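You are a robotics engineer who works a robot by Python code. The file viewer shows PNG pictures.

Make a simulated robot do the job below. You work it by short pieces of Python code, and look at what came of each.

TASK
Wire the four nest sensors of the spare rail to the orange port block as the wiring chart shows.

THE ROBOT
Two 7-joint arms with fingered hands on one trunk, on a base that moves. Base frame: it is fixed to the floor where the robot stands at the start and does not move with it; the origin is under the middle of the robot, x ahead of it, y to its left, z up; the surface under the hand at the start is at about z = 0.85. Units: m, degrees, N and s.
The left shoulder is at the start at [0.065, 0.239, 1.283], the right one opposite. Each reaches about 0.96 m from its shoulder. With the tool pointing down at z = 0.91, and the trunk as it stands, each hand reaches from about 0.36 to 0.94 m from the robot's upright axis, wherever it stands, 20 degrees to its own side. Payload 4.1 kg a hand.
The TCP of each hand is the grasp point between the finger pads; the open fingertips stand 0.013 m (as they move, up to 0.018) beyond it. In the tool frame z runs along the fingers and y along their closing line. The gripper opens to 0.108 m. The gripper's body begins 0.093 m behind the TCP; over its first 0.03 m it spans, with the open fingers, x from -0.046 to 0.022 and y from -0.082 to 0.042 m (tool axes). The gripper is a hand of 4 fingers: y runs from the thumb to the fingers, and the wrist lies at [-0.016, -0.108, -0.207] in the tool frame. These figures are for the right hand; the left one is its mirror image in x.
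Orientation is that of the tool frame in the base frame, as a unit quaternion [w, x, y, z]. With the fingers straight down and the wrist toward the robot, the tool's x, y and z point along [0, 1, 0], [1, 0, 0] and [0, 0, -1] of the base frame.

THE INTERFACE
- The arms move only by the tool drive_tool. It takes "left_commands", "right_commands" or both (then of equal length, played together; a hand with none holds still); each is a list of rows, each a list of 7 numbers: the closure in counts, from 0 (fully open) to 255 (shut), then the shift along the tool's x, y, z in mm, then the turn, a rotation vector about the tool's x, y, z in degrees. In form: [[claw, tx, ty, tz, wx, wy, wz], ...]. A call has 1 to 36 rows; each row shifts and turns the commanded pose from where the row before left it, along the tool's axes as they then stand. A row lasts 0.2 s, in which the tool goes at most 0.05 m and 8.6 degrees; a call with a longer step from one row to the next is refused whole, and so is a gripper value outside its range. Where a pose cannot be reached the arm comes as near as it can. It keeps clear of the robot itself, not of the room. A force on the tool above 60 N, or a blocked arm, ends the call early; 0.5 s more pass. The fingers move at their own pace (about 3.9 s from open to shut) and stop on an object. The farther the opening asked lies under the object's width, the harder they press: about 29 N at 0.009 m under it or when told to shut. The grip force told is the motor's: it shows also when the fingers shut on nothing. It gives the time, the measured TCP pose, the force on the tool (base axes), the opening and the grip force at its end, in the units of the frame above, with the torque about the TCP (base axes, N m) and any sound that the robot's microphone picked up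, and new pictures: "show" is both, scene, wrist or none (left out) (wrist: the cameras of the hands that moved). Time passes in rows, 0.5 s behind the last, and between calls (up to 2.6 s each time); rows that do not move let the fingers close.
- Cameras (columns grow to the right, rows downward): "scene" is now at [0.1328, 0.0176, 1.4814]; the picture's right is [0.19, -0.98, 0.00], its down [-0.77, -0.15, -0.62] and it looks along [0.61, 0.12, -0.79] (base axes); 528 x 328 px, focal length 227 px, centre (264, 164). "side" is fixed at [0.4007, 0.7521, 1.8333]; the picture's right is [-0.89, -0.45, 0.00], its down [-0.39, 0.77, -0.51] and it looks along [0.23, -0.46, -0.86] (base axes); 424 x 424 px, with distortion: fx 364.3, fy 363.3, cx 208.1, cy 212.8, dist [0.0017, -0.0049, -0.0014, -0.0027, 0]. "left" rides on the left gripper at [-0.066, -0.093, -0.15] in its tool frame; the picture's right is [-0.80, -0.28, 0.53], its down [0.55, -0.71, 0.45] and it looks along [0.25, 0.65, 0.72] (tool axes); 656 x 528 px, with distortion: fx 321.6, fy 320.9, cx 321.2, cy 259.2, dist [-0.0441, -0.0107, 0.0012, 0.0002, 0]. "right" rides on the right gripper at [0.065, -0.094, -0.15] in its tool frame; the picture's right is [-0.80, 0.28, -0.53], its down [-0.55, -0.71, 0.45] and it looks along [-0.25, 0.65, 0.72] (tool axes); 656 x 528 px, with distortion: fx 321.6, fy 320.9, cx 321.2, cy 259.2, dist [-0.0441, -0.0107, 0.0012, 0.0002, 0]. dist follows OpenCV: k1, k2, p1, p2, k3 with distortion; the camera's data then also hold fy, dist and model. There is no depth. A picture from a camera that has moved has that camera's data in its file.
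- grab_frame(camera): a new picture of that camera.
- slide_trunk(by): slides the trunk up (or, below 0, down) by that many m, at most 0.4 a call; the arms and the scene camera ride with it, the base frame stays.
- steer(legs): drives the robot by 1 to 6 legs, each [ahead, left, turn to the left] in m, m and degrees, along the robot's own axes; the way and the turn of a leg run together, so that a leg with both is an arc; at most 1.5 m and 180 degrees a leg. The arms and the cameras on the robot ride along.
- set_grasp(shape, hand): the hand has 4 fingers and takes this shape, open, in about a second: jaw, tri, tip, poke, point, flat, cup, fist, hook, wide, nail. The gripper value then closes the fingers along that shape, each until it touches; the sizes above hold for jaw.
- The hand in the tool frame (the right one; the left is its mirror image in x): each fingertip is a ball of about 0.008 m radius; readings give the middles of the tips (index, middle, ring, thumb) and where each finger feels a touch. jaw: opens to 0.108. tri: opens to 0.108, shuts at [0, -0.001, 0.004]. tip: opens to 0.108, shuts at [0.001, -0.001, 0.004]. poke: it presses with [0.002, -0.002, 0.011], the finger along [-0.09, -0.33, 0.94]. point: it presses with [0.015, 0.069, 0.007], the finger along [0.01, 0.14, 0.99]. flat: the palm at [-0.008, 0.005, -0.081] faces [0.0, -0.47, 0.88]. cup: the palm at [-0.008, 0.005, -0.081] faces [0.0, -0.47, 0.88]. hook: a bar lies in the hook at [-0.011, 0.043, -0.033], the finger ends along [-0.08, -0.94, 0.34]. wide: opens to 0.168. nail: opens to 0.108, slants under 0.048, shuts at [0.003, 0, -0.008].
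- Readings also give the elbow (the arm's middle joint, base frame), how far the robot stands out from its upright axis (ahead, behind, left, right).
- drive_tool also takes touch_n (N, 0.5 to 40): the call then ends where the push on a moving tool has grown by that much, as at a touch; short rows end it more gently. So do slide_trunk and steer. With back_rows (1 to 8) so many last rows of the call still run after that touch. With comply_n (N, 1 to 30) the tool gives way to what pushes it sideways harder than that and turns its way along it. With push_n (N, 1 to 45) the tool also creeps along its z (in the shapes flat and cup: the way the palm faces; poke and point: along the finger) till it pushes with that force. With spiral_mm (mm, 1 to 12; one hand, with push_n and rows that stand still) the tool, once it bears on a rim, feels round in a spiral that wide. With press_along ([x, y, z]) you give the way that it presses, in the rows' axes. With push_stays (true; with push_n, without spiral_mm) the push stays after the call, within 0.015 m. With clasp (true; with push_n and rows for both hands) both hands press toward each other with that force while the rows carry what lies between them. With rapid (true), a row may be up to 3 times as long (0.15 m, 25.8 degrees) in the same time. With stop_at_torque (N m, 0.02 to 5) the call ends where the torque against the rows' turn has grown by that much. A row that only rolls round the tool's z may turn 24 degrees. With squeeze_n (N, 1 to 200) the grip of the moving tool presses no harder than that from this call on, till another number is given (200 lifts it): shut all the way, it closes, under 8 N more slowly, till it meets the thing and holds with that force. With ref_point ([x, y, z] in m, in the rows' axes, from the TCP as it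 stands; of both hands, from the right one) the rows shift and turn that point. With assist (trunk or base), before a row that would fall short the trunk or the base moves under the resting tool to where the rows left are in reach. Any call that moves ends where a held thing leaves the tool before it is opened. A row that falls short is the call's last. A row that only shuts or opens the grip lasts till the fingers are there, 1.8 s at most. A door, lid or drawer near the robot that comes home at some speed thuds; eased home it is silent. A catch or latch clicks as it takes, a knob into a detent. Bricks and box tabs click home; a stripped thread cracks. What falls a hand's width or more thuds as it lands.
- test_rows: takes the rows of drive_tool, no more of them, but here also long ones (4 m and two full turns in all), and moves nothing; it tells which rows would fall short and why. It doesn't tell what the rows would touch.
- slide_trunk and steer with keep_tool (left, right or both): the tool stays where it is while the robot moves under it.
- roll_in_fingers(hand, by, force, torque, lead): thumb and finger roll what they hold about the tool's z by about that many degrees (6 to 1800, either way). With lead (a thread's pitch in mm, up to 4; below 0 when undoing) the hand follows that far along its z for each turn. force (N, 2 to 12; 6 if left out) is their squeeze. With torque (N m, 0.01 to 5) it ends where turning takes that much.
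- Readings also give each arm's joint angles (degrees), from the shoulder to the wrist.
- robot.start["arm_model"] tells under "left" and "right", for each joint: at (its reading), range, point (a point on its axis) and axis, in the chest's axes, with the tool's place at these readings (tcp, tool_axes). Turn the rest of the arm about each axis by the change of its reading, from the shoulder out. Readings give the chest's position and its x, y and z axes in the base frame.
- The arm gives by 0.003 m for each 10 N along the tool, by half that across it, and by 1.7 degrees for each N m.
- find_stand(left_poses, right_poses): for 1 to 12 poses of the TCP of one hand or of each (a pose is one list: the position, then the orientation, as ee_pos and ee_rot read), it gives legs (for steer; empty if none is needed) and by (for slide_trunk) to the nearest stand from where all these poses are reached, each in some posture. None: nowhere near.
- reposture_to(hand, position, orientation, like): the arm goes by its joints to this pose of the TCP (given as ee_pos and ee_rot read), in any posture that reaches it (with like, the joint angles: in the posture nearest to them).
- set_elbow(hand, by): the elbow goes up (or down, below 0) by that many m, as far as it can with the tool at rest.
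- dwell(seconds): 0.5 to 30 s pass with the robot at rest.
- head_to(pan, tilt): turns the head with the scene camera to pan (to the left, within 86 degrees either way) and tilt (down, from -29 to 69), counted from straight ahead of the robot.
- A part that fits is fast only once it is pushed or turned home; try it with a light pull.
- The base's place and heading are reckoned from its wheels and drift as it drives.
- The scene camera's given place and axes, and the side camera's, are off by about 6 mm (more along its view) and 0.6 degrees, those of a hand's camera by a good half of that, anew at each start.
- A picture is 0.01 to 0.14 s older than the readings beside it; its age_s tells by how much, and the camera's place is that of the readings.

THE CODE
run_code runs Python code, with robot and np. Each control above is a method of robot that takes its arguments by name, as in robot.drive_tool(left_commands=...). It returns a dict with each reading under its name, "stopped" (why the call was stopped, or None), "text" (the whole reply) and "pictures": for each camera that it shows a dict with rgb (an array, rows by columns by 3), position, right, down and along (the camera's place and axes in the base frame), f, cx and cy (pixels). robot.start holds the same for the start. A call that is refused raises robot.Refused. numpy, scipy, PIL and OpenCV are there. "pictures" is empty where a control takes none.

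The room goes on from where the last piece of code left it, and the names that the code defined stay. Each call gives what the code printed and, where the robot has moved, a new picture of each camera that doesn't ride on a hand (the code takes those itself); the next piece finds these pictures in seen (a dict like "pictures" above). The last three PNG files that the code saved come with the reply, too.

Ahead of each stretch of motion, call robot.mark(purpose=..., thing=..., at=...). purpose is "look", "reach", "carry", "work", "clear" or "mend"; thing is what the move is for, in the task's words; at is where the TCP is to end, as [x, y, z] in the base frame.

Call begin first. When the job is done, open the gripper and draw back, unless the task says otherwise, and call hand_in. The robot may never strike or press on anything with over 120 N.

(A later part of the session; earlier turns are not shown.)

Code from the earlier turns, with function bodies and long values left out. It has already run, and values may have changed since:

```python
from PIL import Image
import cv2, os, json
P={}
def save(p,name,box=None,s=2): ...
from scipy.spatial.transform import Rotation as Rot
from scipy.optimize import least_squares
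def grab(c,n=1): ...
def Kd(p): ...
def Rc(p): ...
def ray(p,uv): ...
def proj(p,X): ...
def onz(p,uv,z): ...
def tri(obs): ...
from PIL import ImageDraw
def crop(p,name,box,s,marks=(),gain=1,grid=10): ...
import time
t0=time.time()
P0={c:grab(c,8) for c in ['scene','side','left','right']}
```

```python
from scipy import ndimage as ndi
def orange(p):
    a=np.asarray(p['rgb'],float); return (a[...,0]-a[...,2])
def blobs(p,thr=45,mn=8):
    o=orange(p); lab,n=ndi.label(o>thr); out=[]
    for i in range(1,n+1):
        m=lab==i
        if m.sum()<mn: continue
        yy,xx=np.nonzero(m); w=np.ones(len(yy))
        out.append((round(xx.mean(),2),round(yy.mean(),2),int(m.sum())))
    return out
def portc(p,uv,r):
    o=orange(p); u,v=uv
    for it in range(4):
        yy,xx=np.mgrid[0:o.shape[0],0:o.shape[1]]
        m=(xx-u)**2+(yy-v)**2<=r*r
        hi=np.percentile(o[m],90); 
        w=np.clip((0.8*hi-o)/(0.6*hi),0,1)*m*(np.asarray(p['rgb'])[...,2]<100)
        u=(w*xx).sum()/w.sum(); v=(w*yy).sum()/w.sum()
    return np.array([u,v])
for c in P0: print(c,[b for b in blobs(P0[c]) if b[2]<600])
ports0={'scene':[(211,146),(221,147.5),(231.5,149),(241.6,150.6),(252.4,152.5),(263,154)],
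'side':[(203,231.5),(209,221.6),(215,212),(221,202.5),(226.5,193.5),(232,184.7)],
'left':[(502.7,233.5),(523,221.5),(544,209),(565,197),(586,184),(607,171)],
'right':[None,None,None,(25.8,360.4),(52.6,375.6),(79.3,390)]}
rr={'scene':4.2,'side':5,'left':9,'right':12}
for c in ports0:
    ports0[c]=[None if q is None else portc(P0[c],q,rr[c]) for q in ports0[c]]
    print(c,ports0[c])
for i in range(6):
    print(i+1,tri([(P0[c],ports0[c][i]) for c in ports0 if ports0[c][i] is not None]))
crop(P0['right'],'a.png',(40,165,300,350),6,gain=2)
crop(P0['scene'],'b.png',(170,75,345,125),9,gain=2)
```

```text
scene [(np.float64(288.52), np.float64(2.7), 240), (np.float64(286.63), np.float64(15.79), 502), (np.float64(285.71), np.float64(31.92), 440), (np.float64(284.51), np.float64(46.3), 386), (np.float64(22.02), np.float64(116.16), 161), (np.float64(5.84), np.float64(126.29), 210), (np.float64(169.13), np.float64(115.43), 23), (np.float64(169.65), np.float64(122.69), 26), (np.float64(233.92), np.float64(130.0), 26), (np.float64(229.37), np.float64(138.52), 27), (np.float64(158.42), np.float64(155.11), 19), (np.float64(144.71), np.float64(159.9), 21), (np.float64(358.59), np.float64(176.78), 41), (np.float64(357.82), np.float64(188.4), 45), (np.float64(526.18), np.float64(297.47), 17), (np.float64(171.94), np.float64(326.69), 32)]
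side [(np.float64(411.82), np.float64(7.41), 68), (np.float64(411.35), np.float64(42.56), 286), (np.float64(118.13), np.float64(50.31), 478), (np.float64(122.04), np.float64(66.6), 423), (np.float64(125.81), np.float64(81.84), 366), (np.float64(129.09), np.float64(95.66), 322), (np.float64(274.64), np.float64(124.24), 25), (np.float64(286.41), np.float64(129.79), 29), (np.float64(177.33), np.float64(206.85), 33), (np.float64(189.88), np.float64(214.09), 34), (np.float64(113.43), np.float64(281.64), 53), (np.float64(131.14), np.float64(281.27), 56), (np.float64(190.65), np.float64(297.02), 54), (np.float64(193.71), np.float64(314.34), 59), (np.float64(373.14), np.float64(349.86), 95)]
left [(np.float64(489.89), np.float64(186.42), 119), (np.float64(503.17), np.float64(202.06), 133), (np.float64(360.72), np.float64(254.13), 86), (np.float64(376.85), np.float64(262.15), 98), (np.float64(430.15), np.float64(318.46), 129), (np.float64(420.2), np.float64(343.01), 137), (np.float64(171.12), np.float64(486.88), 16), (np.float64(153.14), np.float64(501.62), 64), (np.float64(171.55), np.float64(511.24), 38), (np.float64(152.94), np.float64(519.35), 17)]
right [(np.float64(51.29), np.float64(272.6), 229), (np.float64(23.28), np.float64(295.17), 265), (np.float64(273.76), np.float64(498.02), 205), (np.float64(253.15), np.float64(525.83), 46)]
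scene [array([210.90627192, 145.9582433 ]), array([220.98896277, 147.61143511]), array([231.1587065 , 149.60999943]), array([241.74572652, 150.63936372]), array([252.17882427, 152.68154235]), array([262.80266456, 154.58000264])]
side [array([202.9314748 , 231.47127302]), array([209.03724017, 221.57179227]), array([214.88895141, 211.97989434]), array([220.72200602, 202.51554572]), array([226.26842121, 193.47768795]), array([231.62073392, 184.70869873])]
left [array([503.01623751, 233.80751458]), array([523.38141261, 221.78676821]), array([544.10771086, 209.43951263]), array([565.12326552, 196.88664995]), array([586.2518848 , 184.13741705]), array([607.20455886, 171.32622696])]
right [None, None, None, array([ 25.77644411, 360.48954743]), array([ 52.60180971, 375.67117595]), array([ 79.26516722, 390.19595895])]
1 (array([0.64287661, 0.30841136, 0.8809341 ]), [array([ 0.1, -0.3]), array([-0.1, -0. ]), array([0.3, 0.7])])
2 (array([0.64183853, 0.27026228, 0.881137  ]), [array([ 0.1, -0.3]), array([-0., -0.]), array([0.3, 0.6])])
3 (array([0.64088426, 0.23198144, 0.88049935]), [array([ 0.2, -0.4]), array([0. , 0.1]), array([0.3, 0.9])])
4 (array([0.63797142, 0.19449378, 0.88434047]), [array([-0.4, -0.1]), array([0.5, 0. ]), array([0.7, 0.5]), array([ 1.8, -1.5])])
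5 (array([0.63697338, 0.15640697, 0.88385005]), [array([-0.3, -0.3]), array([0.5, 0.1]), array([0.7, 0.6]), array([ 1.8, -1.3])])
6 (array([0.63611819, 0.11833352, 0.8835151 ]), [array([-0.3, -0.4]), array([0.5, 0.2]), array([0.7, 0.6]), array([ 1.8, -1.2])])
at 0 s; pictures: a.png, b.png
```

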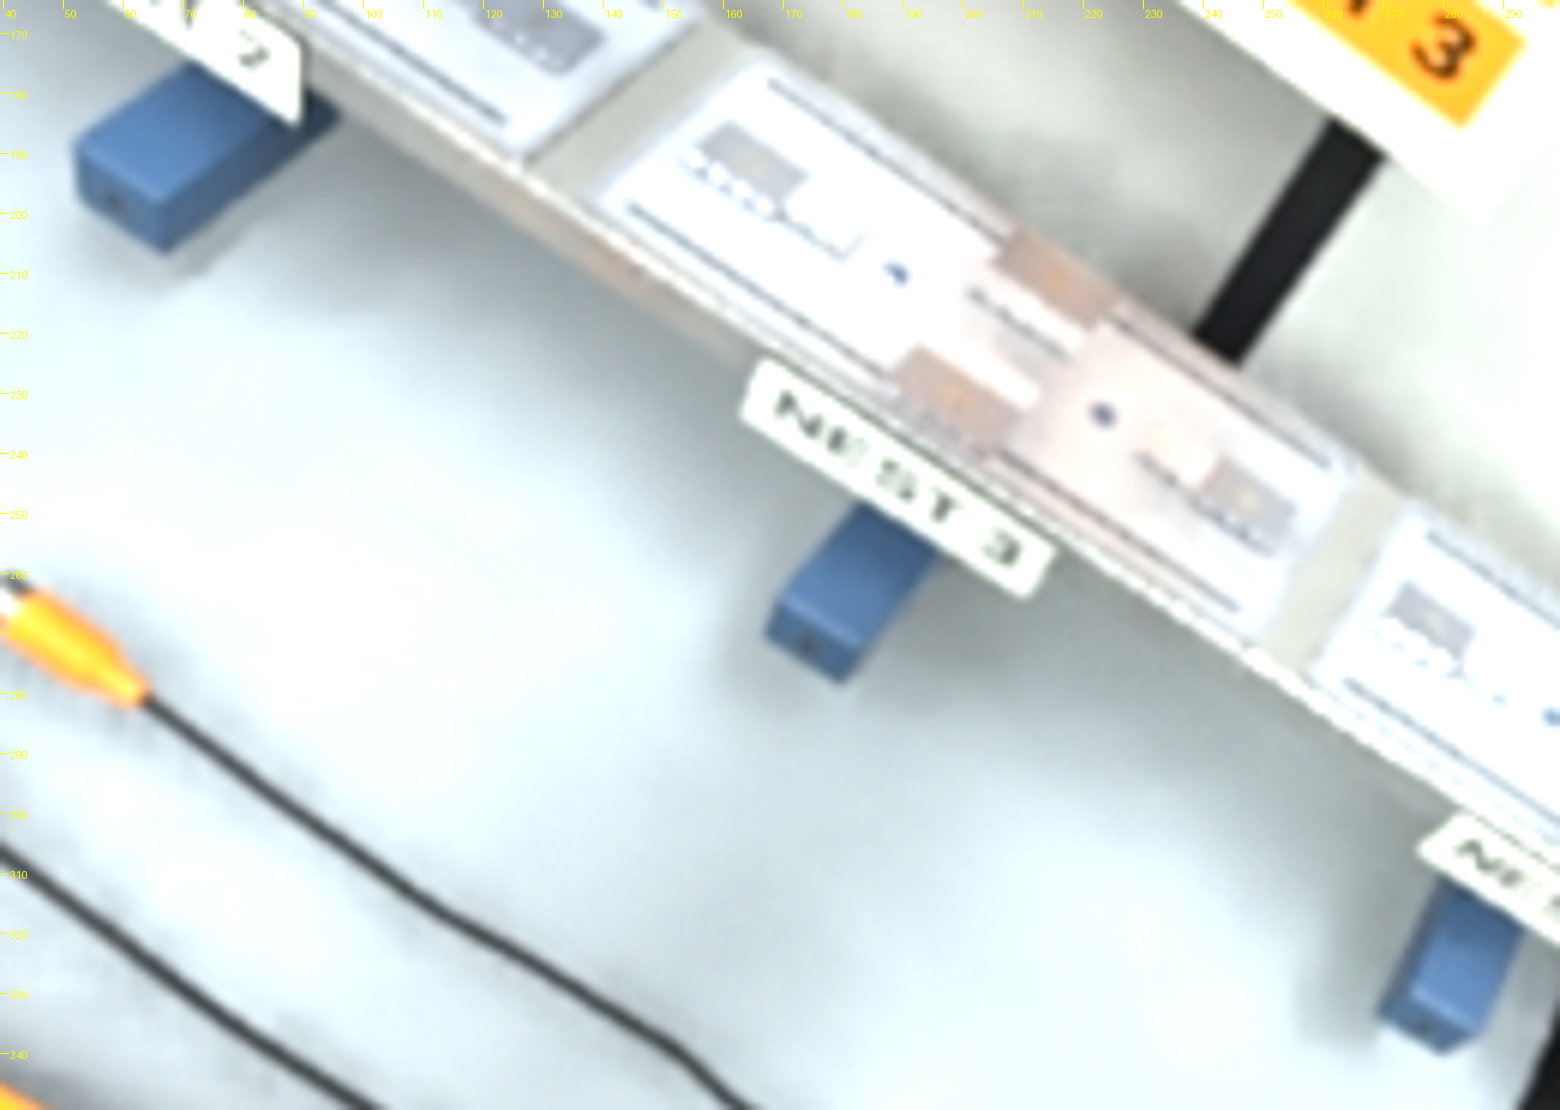

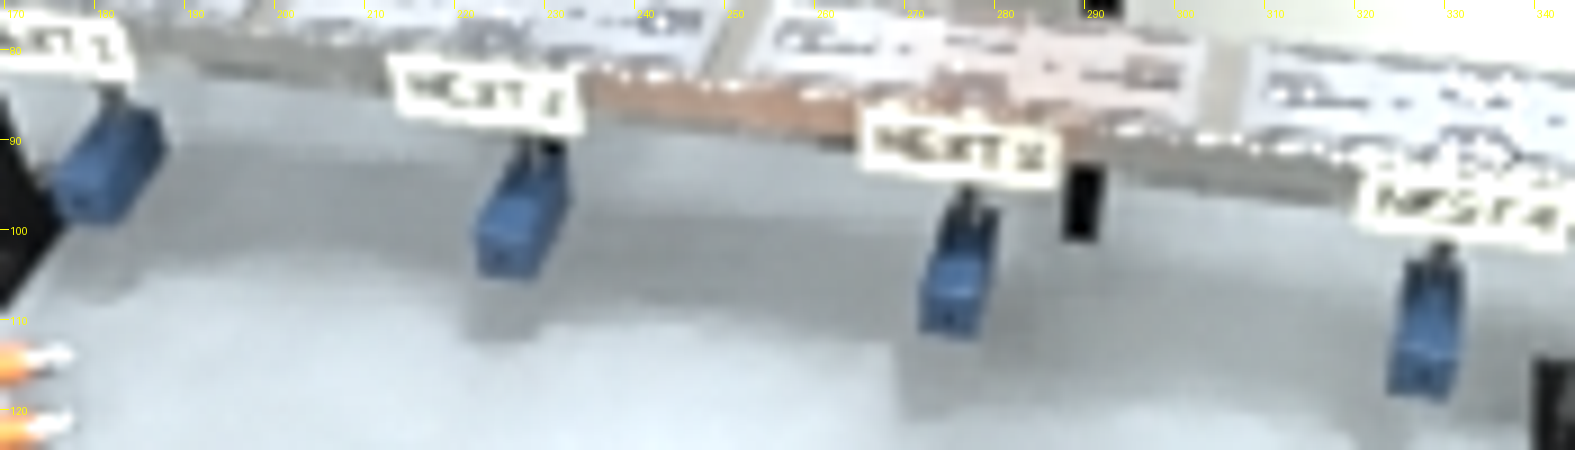

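```python
F={}
for i in range(6): F['P%d'%(i+1)]={c:ports0[c][i] for c in ports0 if ports0[c][i] is not None}
F['S1']={'scene':(178.8,96.8),'left':(356.2,215.3)}
F['S2']={'scene':(225.4,103.0),'left':(437.9,160.7),'right':(58.4,197.9)}
F['S3']={'scene':(275,109.6),'left':(528.4,100.3),'right':(174.2,271.6)}
F['S4']={'scene':(327.2,116.6),'left':(618.8,41.4),'right':(277.4,335.5)}
F['A1']={'scene':(169.13,115.43),'side':(113.43,281.64),'left':(360.72,254.13)}
F['A2']={'scene':(169.65,122.69),'side':(131.14,281.27),'left':(376.85,262.15)}
F['B1']={'scene':(158.42,155.11),'side':(190.65,297.02),'left':(430.15,318.46)}
F['B2']={'scene':(144.71,159.9),'side':(193.71,314.34),'left':(420.2,343.01)}
F['C1']={'scene':(233.92,130.0),'side':(177.33,206.85),'left':(489.89,186.42),'right':(51.29,272.6)}
F['C2']={'scene':(229.37,138.52),'side':(189.88,214.09),'left':(503.17,202.06),'right':(23.28,295.17)}
F['D1']={'scene':(358.59,176.78),'side':(274.64,124.24),'right':(273.76,498.02)}
F['D2']={'scene':(357.82,188.4),'side':(286.41,129.79)}
F['L3bl']={'left':(502,85),'right':(162.3,234.8),'scene':(264.8,93.2)}
F['L3br']={'left':(540.6,60),'right':(210.8,264.3),'scene':(287,95.5)}
F['L3tl']={'left':(499.5,71),'right':(166.3,223.4)}
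F['L3tr']={'left':(539.5,46),'right':(215.5,255)}
F['h3a']={'left':(491.2,60.2),'right':(189,209.8)}
F['h3b']={'left':(519.9,40.5),'right':(223.2,233.3)}
for k in F:
    X,res=tri([(P0[c],F[k][c]) for c in F[k]]); print(k,X.round(4),res)
# bundle adjustment
cams=['scene','side','left','right']
def adj(p,d):
    q=dict(p); R=Rc(p); q['position']=np.array(p['position'])+R.T@d[:3]
    R2=Rot.from_rotvec(d[3:6]).as_matrix()@R
    q['right'],q['down'],q['along']=R2; return q
keys=list(F)
X0=np.array([tri([(P0[c],F[k][c]) for c in F[k]])[0] for k in keys])
def res(x):
    D=x[:24].reshape(4,6);X=x[24:].reshape(-1,3);r=[]
    for i,c in enumerate(cams):
        s=1 if i<2 else .55
        r+=list(D[i,:3]/(0.004*s))+list(D[i,3:]/np.radians(.4*s))
        q=adj(P0[c],D[i])
        for j,k in enumerate(keys):
            if c in F[k]: r+=list((proj(q,X[j])-F[k][c])/(0.2 if k[0]=='P' else .4))
    zz=[X[j,2] for j,k in enumerate(keys) if k[0] in 'ABCD']; r+=list((zz-np.mean(zz))/0.0005)
    zz=[X[j,2] for j,k in enumerate(keys) if k[0] in 'P']; r+=list((zz-np.mean(zz))/0.0002)
    zz=[X[j,2] for j,k in enumerate(keys) if k[0] in 'S']; r+=list((zz-np.mean(zz))/0.0005)
    return np.array(r)
s=least_squares(res,np.r_[np.zeros(24),X0.ravel()],x_scale=0.01)
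D0=s.x[:24].reshape(4,6);W=dict(zip(keys,s.x[24:].reshape(-1,3)))
print(s.cost,len(s.fun));print((D0[:,:3]*1000).round(1),np.degrees(D0[:,3:]).round(2))
for k in W: print(k,W[k].round(4))
Q0={c:adj(P0[c],D0[i]) for i,c in enumerate(cams)}
def topview(p,z,x0,x1,y0,y1,res=0.001):
    xs=np.arange(x1,x0,-res);ys=np.arange(y1,y0,-res)
    XX,YY=np.meshgrid(xs,ys,indexing='ij')
    uv=proj(p,np.c_[XX.ravel(),YY.ravel(),np.full(XX.size,z)]).reshape(len(xs),len(ys),2).astype(np.float32)
    return cv2.remap(np.asarray(p['rgb']).astype(np.float32),uv[...,0],uv[...,1],cv2.INTER_CUBIC)
def savetop(p,name,z,x0,x1,y0,y1,res=0.001,step=0.05,gain=1.3,marks=()):
    a=topview(p,z,x0,x1,y0,y1,res); im=Image.fromarray(np.clip(a*gain,0,255).astype(np.uint8)); d=ImageDraw.Draw(im)
    for y in np.arange(np.ceil(y0/step)*step,y1,step):
        d.text(((y1-y)/res+2,2),'%.3f'%y,fill=(255,255,0))
        for x in np.arange(np.ceil(x0/step)*step,x1,step):
            u=(y1-y)/res;v=(x1-x)/res; d.line([u-2,v,u+2,v],fill=(255,255,0)); d.line([u,v-2,u,v+2],fill=(255,255,0))
    for x in np.arange(np.ceil(x0/step)*step,x1,step): d.text((2,(x1-x)/res),'%.3f'%x,fill=(255,255,0))
    for m in marks:
        u=(y1-m[1])/res;v=(x1-m[0])/res; d.line([u-5,v,u+5,v],fill=(0,255,0)); d.line([u,v-5,u,v+5],fill=(0,255,0))
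    if name: im.save(name)
    return im
savetop(Q0['side'],'a.png',0.853,0.35,1.1,-0.45,0.95)
```

```text
P1 [0.6429 0.3084 0.8809] [array([ 0.1, -0.3]), array([-0.1, -0. ]), array([0.3, 0.7])]
P2 [0.6418 0.2703 0.8811] [array([ 0.1, -0.3]), array([-0., -0.]), array([0.3, 0.6])]
P3 [0.6409 0.232  0.8805] [array([ 0.2, -0.4]), array([0. , 0.1]), array([0.3, 0.9])]
P4 [0.638  0.1945 0.8843] [array([-0.4, -0.1]), array([0.5, 0. ]), array([0.7, 0.5]), array([ 1.8, -1.5])]
P5 [0.637  0.1564 0.8839] [array([-0.3, -0.3]), array([0.5, 0.1]), array([0.7, 0.6]), array([ 1.8, -1.3])]
P6 [0.6361 0.1183 0.8835] [array([-0.3, -0.4]), array([0.5, 0.2]), array([0.7, 0.6]), array([ 1.8, -1.2])]
S1 [0.8501 0.5111 0.9185] [array([ 0.2, -0.5]), array([0.3, 0.9])]
S2 [0.8366 0.3088 0.925 ] [array([-0.4, -0.2]), array([1.2, 0.7]), array([ 1.2, -0.9])]
S3 [0.8324 0.1094 0.925 ] [array([-0.5, -0.1]), array([0.9, 0.4]), array([ 1.2, -0.4])]
S4 [ 0.8279 -0.0897  0.9247] [array([-0.3,  0.1]), array([ 0.3, -0. ]), array([ 0.5, -0.3])]
A1 [0.8    0.5526 0.856 ] [array([ 0. , -0.6]), array([-0.3,  0.1]), array([1. , 0.9])]
A2 [0.7562 0.5293 0.8569] [array([ 0. , -0.5]), array([-0.3,  0. ]), array([0.9, 0.9])]
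B1 [0.5865 0.4938 0.8549] [array([-0. , -0.4]), array([-0.4,  0.1]), array([1.2, 0.8])]
B2 [0.5566 0.5318 0.8541] [array([-0. , -0.3]), array([-0.4,  0. ]), array([1. , 0.7])]
C1 [0.7575 0.258  0.8622] [array([-0.2, -0.3]), array([0.5, 0.2]), array([0.5, 0.7]), array([ 1.6, -1. ])]
C2 [0.7102 0.2628 0.8612] [array([-0.2, -0.4]), array([0.5, 0.1]), array([0.4, 0.9]), array([ 1.7, -0.9])]
D1 [ 0.6154 -0.2086  0.8643] [array([-0.5, -0. ]), array([0.3, 0.2]), array([ 1.3, -0.4])]
D2 [ 0.5695 -0.2053  0.8622] [array([-0.1,  0.1]), array([-0. , -0.1])]
L3bl [0.842  0.1498 0.9864] [array([1.2, 0.7]), array([ 0.4, -1.4]), array([-0.1, -0.1])]
L3br [0.8445 0.069  0.9833] [array([ 0.6, -0.5]), array([ 0.8, -0.7]), array([-0.4,  0.4])]
L3tl [0.8422 0.15   1.0172] [array([1.1, 0.5]), array([ 0.2, -1.5])]
L3tr [0.8427 0.0709 1.0126] [array([0.2, 0.1]), array([ 0. , -0.3])]
h3a [0.8815 0.1392 1.018 ] [array([0.7, 0.3]), array([ 0.1, -0.9])]
h3b [0.8794 0.0803 1.0183] [array([0.6, 0.3]), array([ 0.1, -0.8])]
17.916073422854073 184
[[ 2.3 -1.8 -0.9]
 [ 1.4 -1.6  2.3]
 [-0.1  2.2  0.5]
 [ 0.8 -1.1 -0.2]] [[ 0.12  0.34 -0.39]
 [ 0.14 -0.   -0.03]
 [ 0.08 -0.1   0.13]
 [ 0.03 -0.09 -0.14]]
P1 [0.6402 0.3099 0.8838]
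P2 [0.6393 0.2718 0.8838]
P3 [0.6382 0.2338 0.8837]
P4 [0.6375 0.1955 0.8838]
P5 [0.6365 0.1574 0.8838]
P6 [0.6356 0.1194 0.8837]
S1 [0.8448 0.511  0.9227]
S2 [0.8385 0.3102 0.9228]
S3 [0.8341 0.11   0.9228]
S4 [ 0.8292 -0.0902  0.9226]
A1 [0.7954 0.5528 0.8614]
A2 [0.7523 0.5297 0.8615]
B1 [0.5832 0.4945 0.8614]
B2 [0.5532 0.5319 0.8613]
C1 [0.7575 0.2588 0.8616]
C2 [0.7099 0.2636 0.8615]
D1 [ 0.6151 -0.2084  0.8615]
D2 [ 0.5676 -0.203   0.8615]
L3bl [0.8446 0.1499 0.9835]
L3br [0.847  0.0689 0.9796]
L3tl [0.8454 0.1497 1.0136]
L3tr [0.846  0.0701 1.0093]
h3a [0.8851 0.1388 1.0144]
h3b [0.8831 0.0793 1.0146]
at 0 s; pictures: a.png
```

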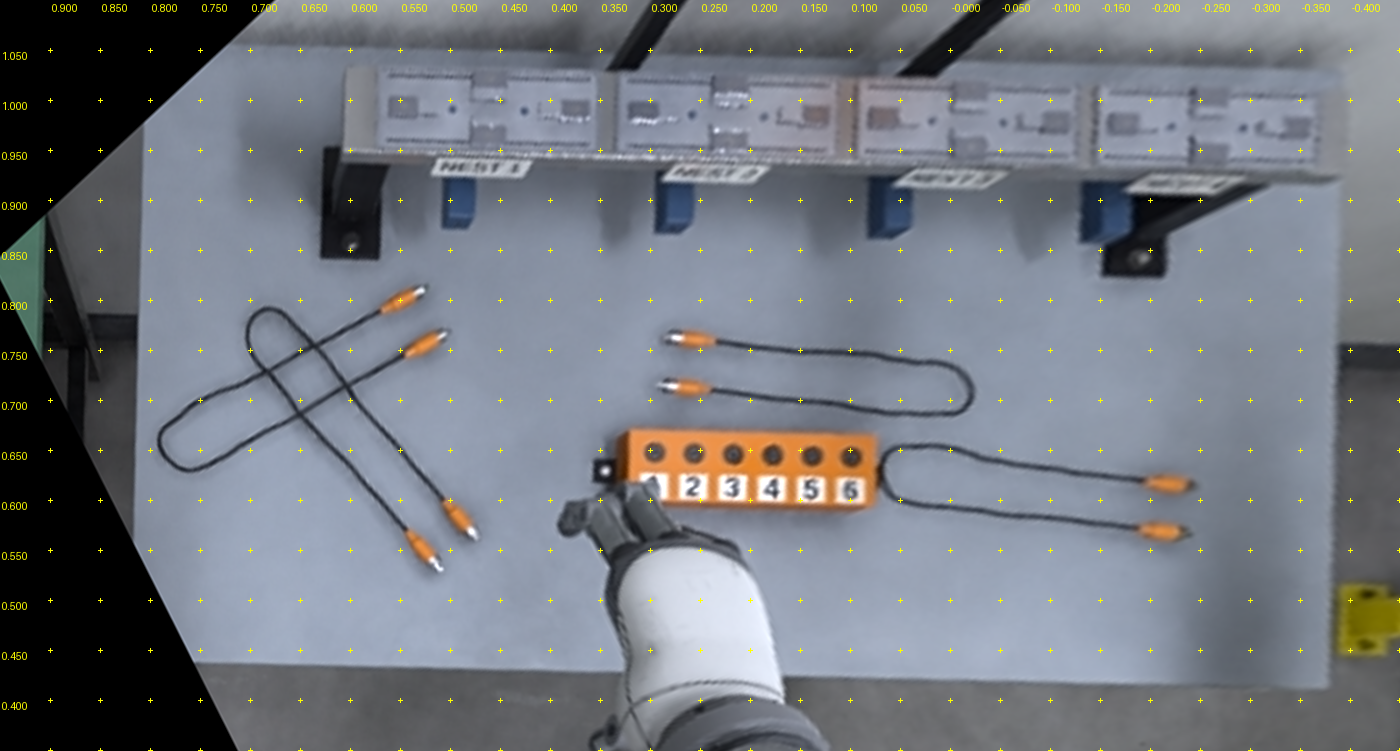

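```python
robot.mark(purpose='reach',thing='plug of the middle cable',at=[0.7575,0.262,0.865])
r=robot.set_grasp(shape='tip',hand='right')
print(r['text'])
P1={c:grab(c,6) for c in ['scene','side','right']}
crop(P1['right'],'a.png',(240,140,560,500),3,gain=1.8,grid=20)
crop(P1['side'],'b.png',(200,0,310,80),10,gain=1.6)
crop(P1['scene'],'c.png',(290,0,370,70),10,gain=1.6)
```

```text
t: 0.9
left_ee_pos: [0.4374, 0.5134, 1.2777]
left_ee_rot: [0.0, 0.708, 0.707, -0.001]
left_force: [-0.1, -0.2, -0.9]
left_wrist_torque: [0.03, -0.01, -0.03]
left_width: 0.1077
left_grip_force: 0.1
left_shape: jaw
left_fingertips: [[-0.0085, 0.0606, 0.0044], [0.0106, 0.0622, 0.0043], [0.0278, 0.0621, 0.0004], [0.007, -0.0607, 0.0021]]
left_joint angles: [-14.4, 87.8, 50.8, 127.1, 91.3, -89.2, 32.4]
left_elbow: [0.0566, 0.623, 1.291]
right_ee_pos: [0.6756, -0.0053, 1.2705]
right_ee_rot: [0.0, 0.707, 0.707, -0.001]
right_force: [-0.4, 0.8, 0.0]
right_wrist_torque: [0.02, 0.0, 0.0]
right_width: 0.1001
right_grip_force: 0.0
right_shape: tip
right_fingertips: [[0.0005, 0.0606, 0.0018], [-0.0093, -0.0041, -0.0442], [-0.0276, -0.0079, -0.056], [-0.0067, -0.0606, 0.0022]]
right_joint angles: [96.5, 38.7, -57.4, 81.3, -113.7, 92.4, -120.8]
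right_elbow: [0.4508, -0.3267, 1.3986]
trunk travel left (down, up): [-0.789, 0.151]
robot x, y, heading: [-0.0031, 0.0029, 0.0]
stands out: [0.746, 0.289, 0.696, 0.4]
chest position: [0.0029, 0.0019, 1.2823]
chest axes: [[1.0, 0.0, -0.0034], [0.0, 1.0, -0.0019], [0.0034, 0.0019, 1.0]]
head pan, tilt: [10.8, 51.6]
at 7 s; pictures: scene, side, a.png, b.png, c.png
```

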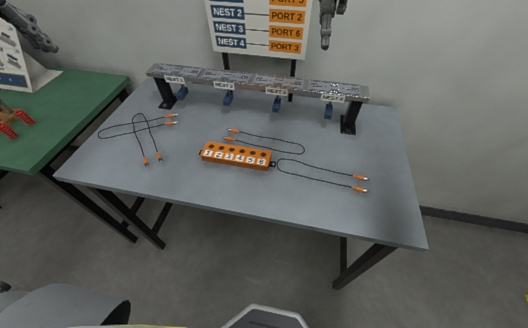

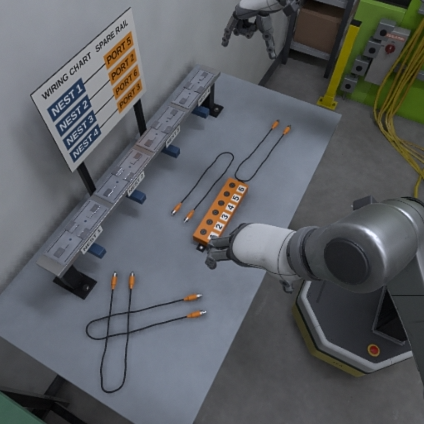

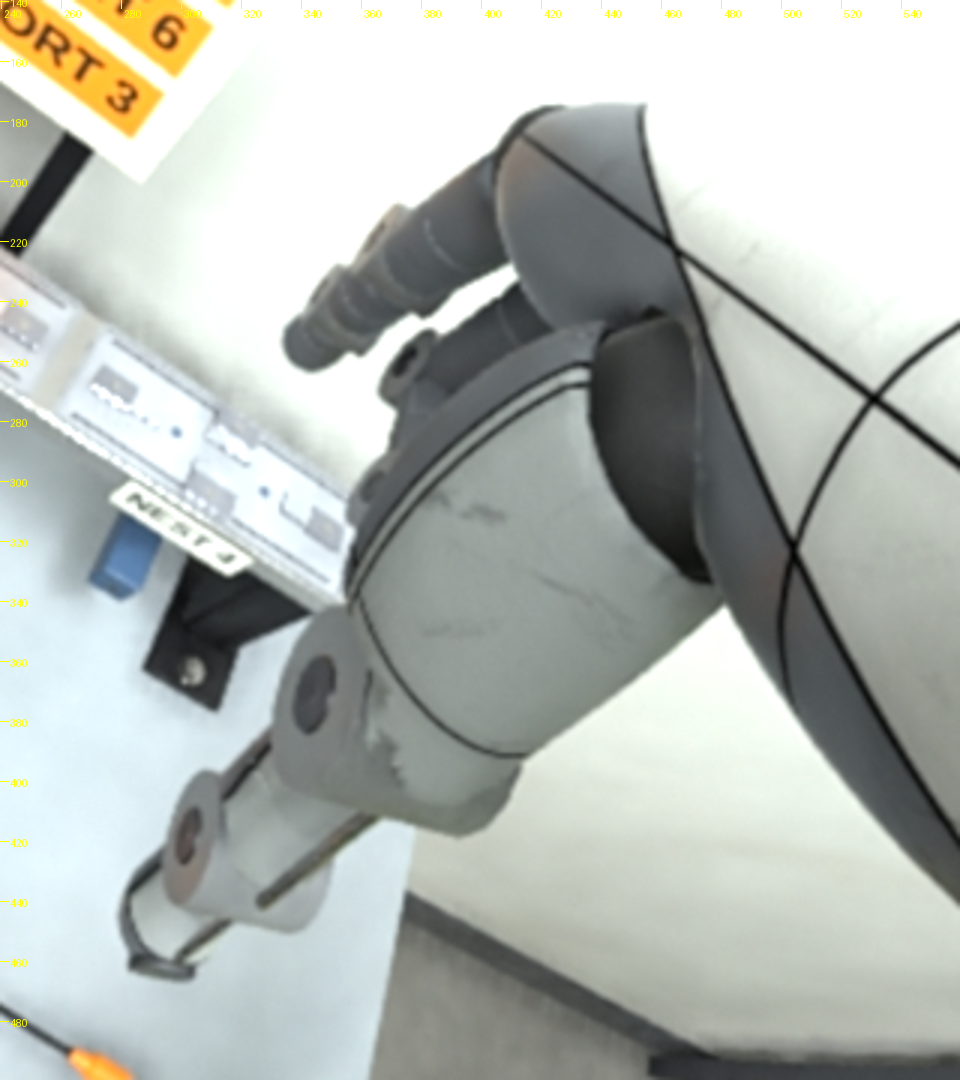

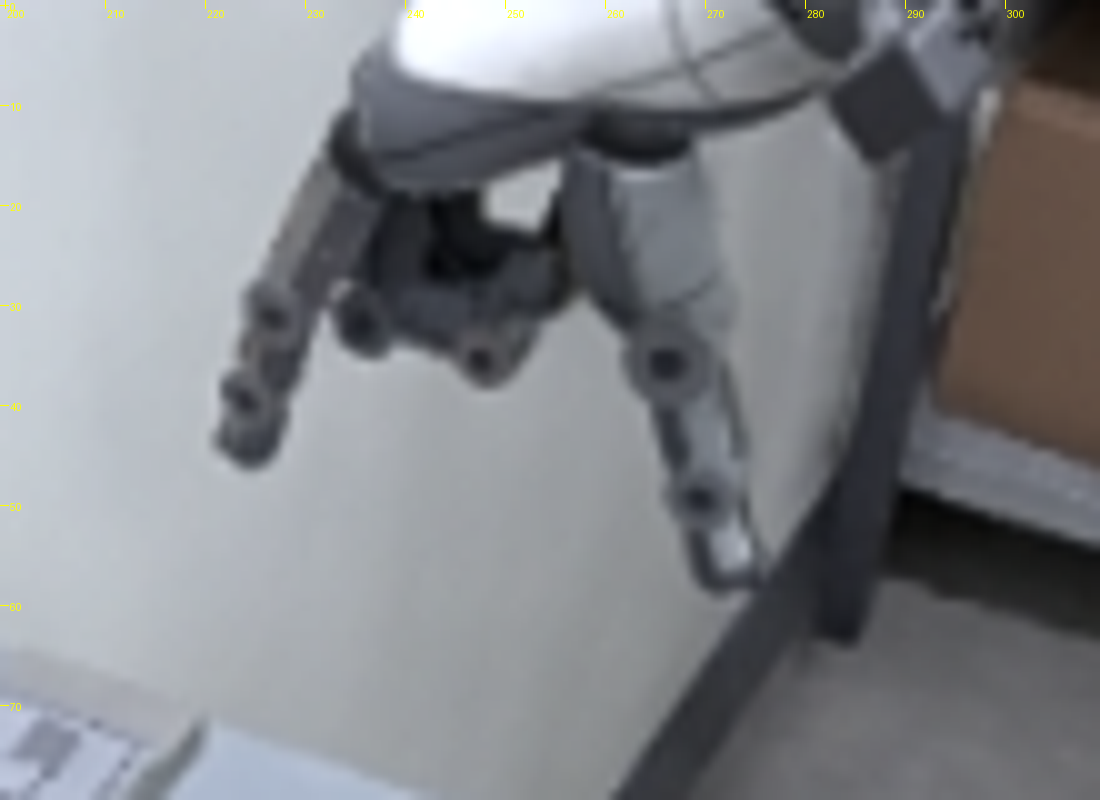

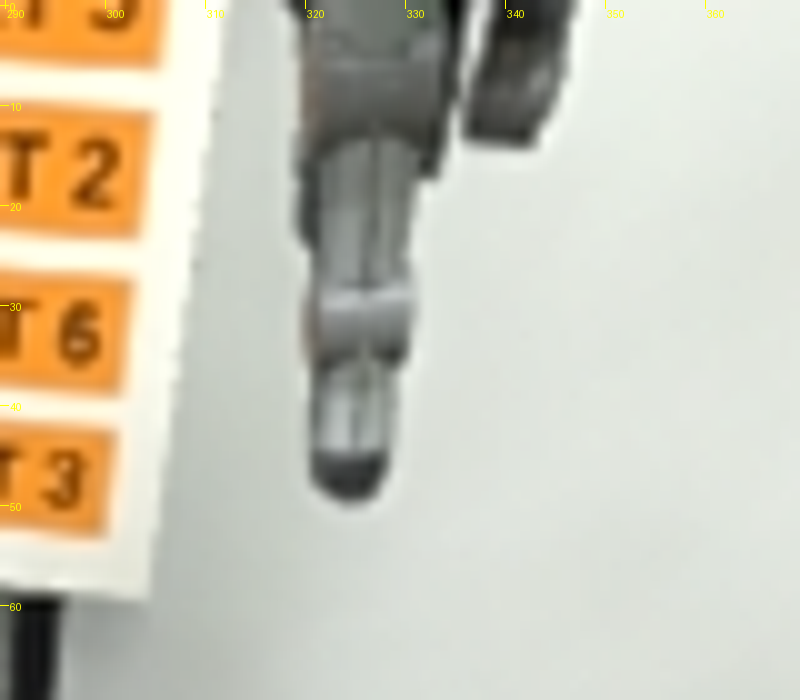

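```python
AM=robot.start['arm_model']
ST=r
def q2R(q): return Rot.from_quat([q[1],q[2],q[3],q[0]]).as_matrix()
def R2q(R):
    q=Rot.from_matrix(R).as_quat(); return [q[3],q[0],q[1],q[2]]
def rv(ax,deg): 
    ax=np.array(ax,float); return Rot.from_rotvec(ax/np.linalg.norm(ax)*np.radians(deg)).as_matrix()
def fk(h,q,chest):
    m=AM[h];R=np.eye(3);t=np.zeros(3);pts=[]
    for i in range(7):
        p=np.array(m['point'][i]);Ri=rv(m['axis'][i],q[i]-m['at'][i])
        pts.append(R@p+t); t=t+R@(p-Ri@p);R=R@Ri
    return R@np.array(m['tcp'])+t+chest,R@np.array(m['tool_axes']).T,np.array(pts)+chest
SG={'right':1,'left':-1}
Z=np.array([0,0,1.])
def az(a): return np.array([np.cos(np.radians(a)),np.sin(np.radians(a)),0])
def Rplug(h,d,f,th=35):
    # d: plug direction, f: direction (normal to d) in which the fingers point
    c,s=np.cos(np.radians(th)),np.sin(np.radians(th))
    z=s*d+c*f; x=SG[h]*(c*d-s*f); return np.c_[x,np.cross(z,x),z]
def Rpick(h,a,th=35): return Rplug(h,az(a),-Z,th)
YAW=-1.4
def Rsens(h,roll,th=35): return rv(az(YAW),SG[h]*roll)@Rpick(h,YAW,th)
def Rport(h,a,th=35): return Rplug(h,-Z,az(a),th)
WR={'right':np.array([-0.016,-0.108,-0.207]),'left':np.array([0.016,-0.108,-0.207])}
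def ik(h,p,R,chest,q0):
    lo,hi=np.array(AM[h]['range']).T; mid=(lo+hi)/2;half=(hi-lo)/2
    def f(q):
        a,B,pts=fk(h,q,chest)
        return np.r_[(a-p)*1000,np.degrees(Rot.from_matrix(B@R.T).as_rotvec())*3,((q-mid)/half)**3*0.5]
    s=least_squares(f,np.clip(q0,lo+1,hi-1),bounds=(lo,hi),max_nfev=60)
    return s.x,np.linalg.norm(s.fun[:6]),fk(h,s.x,chest)[2]
for h in SG:
    a,B,pts=fk(h,AM[h]['at'],np.zeros(3)); print(h,((pts[5:]-a)@B).round(3))
n=az(YAW)
poses=[('right','C1',W['C1'],Rpick('right',86)),('right','S3',W['S3']-.02*n,Rsens('right',45)),('right','C2',W['C2'],Rpick('right',86)),('right','P6',W['P6']+.02*Z,Rport('right',-20)),
('left','D1',W['D1'],Rpick('left',-94)),('left','S4',W['S4']-.02*n,Rsens('left',60)),('left','P3',W['P3']+.02*Z,Rport('left',10)),('left','B1',W['B1'],Rpick('left',-142)),('left','S2',W['S2']-.02*n,Rsens('left',30)),('left','P2',W['P2']+.02*Z,Rport('left',-30)),('left','A1',W['A1'],Rpick('left',-62)),('left','S1',W['S1']-.02*n,Rsens('left',30)),('left','P5',W['P5']+.02*Z,Rport('left',-25))]
for ch in [(0.08,0.13,1.22),(0.10,0.13,1.28)]:
    print(ch)
    for h,k,p,R in poses:
        q,e,pts=ik(h,p,R,np.array(ch),np.array(AM[h]['at']))
        print(h,k,q.round(0),round(e,1),'elbow',pts[3].round(2),'wrist',pts[5].round(2))
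print(robot.find_stand(left_poses=[list(p)+R2q(R) for h,k,p,R in poses if h=='left'],right_poses=[list(p)+R2q(R) for h,k,p,R in poses if h=='right']))
print(onz(Q0['side'],(292,310),0.2),onz(Q0['scene'],(275,307),0.25),tri([(Q0['side'],(219/3,515/3)),(Q0['scene'],(640/3,152/3)),(Q0['left'],(352,106))]))
```

```text
right [[-0.016 -0.108 -0.207]
 [-0.016 -0.075 -0.163]]
left [[ 0.016 -0.108 -0.207]
 [ 0.016 -0.075 -0.163]]
(0.08, 0.13, 1.22)
right C1 [  75.   25.  -84.   77. -141.   39.  -72.] 0.0 elbow [ 0.54 -0.16  1.15] wrist [0.64 0.13 1.02]
right S3 [  78.   35.  -79.   78. -118.   66.    0.] 0.0 elbow [ 0.53 -0.21  1.2 ] wrist [0.68 0.08 1.11]
right C2 [  73.   26.  -82.   88. -147.   47.  -65.] 0.0 elbow [ 0.54 -0.17  1.14] wrist [0.59 0.14 1.02]
right P6 [ 119.    3. -135.  121. -164.   74.  -84.] 0.0 elbow [0.5  0.05 1.37] wrist [0.45 0.07 1.04]
left D1 [ 57.  -3. -79.  81.  11. -61. 114.] 0.0 elbow [0.46 0.27 1.01] wrist [ 0.52 -0.07  1.02]
left S4 [ 53. -13. -34.  65.  12. -79. 170.] 0.0 elbow [0.44 0.21 1.  ] wrist [ 0.68 -0.    1.1 ]
left P3 [ 20.  42. -54. 130.  -2. -54. -18.] 0.0 elbow [0.3  0.59 0.95] wrist [0.46 0.31 1.04]
left B1 [ 22.  65. -24.  92. 115. -76. -27.] 0.0 elbow [0.28 0.7  1.08] wrist [0.62 0.66 1.02]
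left S2 [ 47.  36. -48. 100.  31. -95. 163.] 0.0 elbow [0.45 0.53 1.04] wrist [0.69 0.3  1.12]
left P2 [ 20.  54. -32. 125.  84. -43. -96.] 0.0 elbow [0.29 0.66 1.01] wrist [0.55 0.45 1.04]
left A1 [ 23.  57. -29.  91.  44. -40.  71.] 0.0 elbow [0.3  0.67 1.03] wrist [0.64 0.62 1.02]
left S1 [ 36.  48. -30.  95.  35. -85. 142.] 0.0 elbow [0.38 0.61 1.04] wrist [0.69 0.5  1.12]
left P5 [ 47.  55. -78. 123.  22. -19. -28.] 0.0 elbow [0.4  0.63 1.09] wrist [0.54 0.32 1.04]
(0.1, 0.13, 1.28)
right C1 [  67.   23.  -80.   76. -149.   40.  -72.] 0.0 elbow [ 0.54 -0.16  1.15] wrist [0.64 0.13 1.02]
right S3 [  74.   33.  -82.   79. -123.   63.    4.] 0.0 elbow [ 0.55 -0.21  1.22] wrist [0.68 0.08 1.11]
right C2 [  65.   24.  -80.   86. -156.   47.  -66.] 0.0 elbow [ 0.54 -0.17  1.15] wrist [0.59 0.14 1.02]
right P6 [ 113.   -7. -141.  117. -164.   79.  -78.] 0.0 elbow [0.51 0.1  1.37] wrist [0.45 0.07 1.04]
left D1 [ 48.  -6. -79.  75.   3. -56. 112.] 0.0 elbow [0.44 0.26 1.02] wrist [ 0.52 -0.07  1.02]
left S4 [ 46. -14. -36.  64.   8. -74. 170.] 0.0 elbow [0.43 0.22 1.03] wrist [ 0.68 -0.    1.1 ]
left P3 [ 13.  39. -55. 125. -10. -47. -18.] 0.0 elbow [0.27 0.58 0.98] wrist [0.46 0.31 1.04]
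left B1 [ 18.  61. -24.  90. 112. -74. -32.] 0.0 elbow [0.29 0.69 1.11] wrist [0.62 0.66 1.02]
left S2 [ 36.  27. -39.  97.  17. -95. 154.] 0.0 elbow [0.42 0.5  1.02] wrist [0.69 0.3  1.12]
left P2 [  16.   53.  -36.  122.   83.  -38. -102.] 0.0 elbow [0.28 0.66 1.06] wrist [0.55 0.45 1.04]
left A1 [ 19.  53. -30.  88.  40. -35.  71.] 0.0 elbow [0.3  0.66 1.07] wrist [0.64 0.62 1.02]
left S1 [ 27.  35. -18.  93.  22. -86. 132.] 0.0 elbow [0.37 0.56 1.02] wrist [0.69 0.5  1.12]
left P5 [ 35.  50. -72. 121.  24. -20. -40.] 0.0 elbow [0.38 0.62 1.08] wrist [0.54 0.32 1.04]
{'stopped': None, 'text': 'legs: [[0.15, 0.075, 0.0]]\nby: -0.1', 'legs': [[0.15, 0.075, 0.0]], 'by': -0.1, 'pictures': {}}
[0.27084425 0.1682876  0.2       ] [ 0.26501365 -0.00182007  0.25      ] (array([0.98744702, 0.3857602 , 1.05457623]), [array([-0.4,  0.2]), array([-0.2, -0.1]), array([ 0.8, -0.3])])
at 9 s; pictures: scene, side
```

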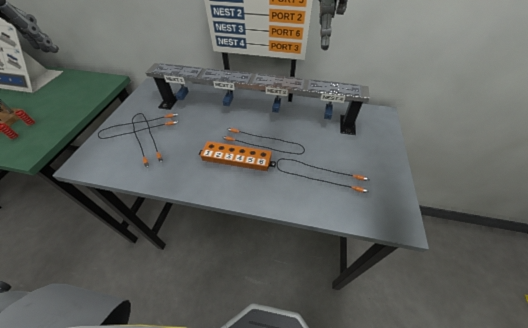

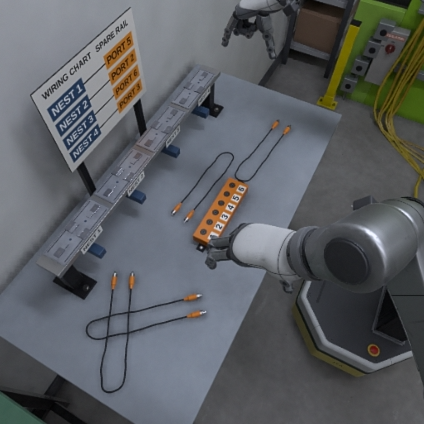

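```python
robot.mark(purpose='reach',thing='plug of the middle cable',at=[0.7575,0.262,0.865])
ST=robot.steer(legs=[[0.11,0.11,0]])
def rep(r,hs=('right','left')):
    print('t',r['t'],'stopped',r['stopped'])
    for h in hs:
        print(h,'pos',r[h+'_ee_pos'],'rot',r[h+'_ee_rot'],'F',r[h+'_force'],'T',r[h+'_wrist_torque'],'w',r[h+'_width'],'gf',r[h+'_grip_force'])
        ft=r[h+'_fingertips'];print('   tips',ft[0],ft[3],'q',r[h+'_joint angles'],'elb',r[h+'_elbow'])
    for k in r:
        if k not in robot.start: print('  ',k,':',r[k])
rep(ST);print(ST['robot x, y, heading'],ST['chest position'])
P2={c:grab(c,6) for c in ['scene','side','left','right']}; ST2=ST
crop(P2['right'],'a.png',(0,0,656,528),2,gain=1.4,grid=50)
crop(P2['left'],'b.png',(0,0,656,528),2,gain=1.4,grid=50)
savetop(Q0['right'],'c.png',0.8615,0.68,0.79,0.2,0.31,res=0.0001,step=0.01)
```

```text
t 11.2 stopped None
right pos [0.7878, 0.1098, 1.2684] rot [0.001, 0.706, 0.708, -0.002] F [0.1, 0.6, 0.3] T [-0.02, -0.02, 0.0] w 0.1 gf 0.1
   tips [0.0005, 0.0606, 0.0018] [-0.0067, -0.0606, 0.0022] q [96.5, 38.6, -57.4, 81.1, -113.7, 92.4, -120.9] elb [0.5629, -0.2126, 1.3941]
left pos [0.5487, 0.6279, 1.2768] rot [0.0, 0.706, 0.708, -0.003] F [0.3, -0.5, -0.3] T [-0.01, -0.03, 0.02] w 0.1077 gf 0.2
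   tips [-0.0085, 0.0606, 0.0044] [0.007, -0.0607, 0.0021] q [-14.4, 87.9, 50.7, 127.0, 91.3, -89.1, 32.4] elb [0.1629, 0.7343, 1.2938]
[0.1102, 0.1142, 0.2] [0.1154, 0.114, 1.2829]
at 19 s; pictures: scene, side, a.png, b.png, c.png
```

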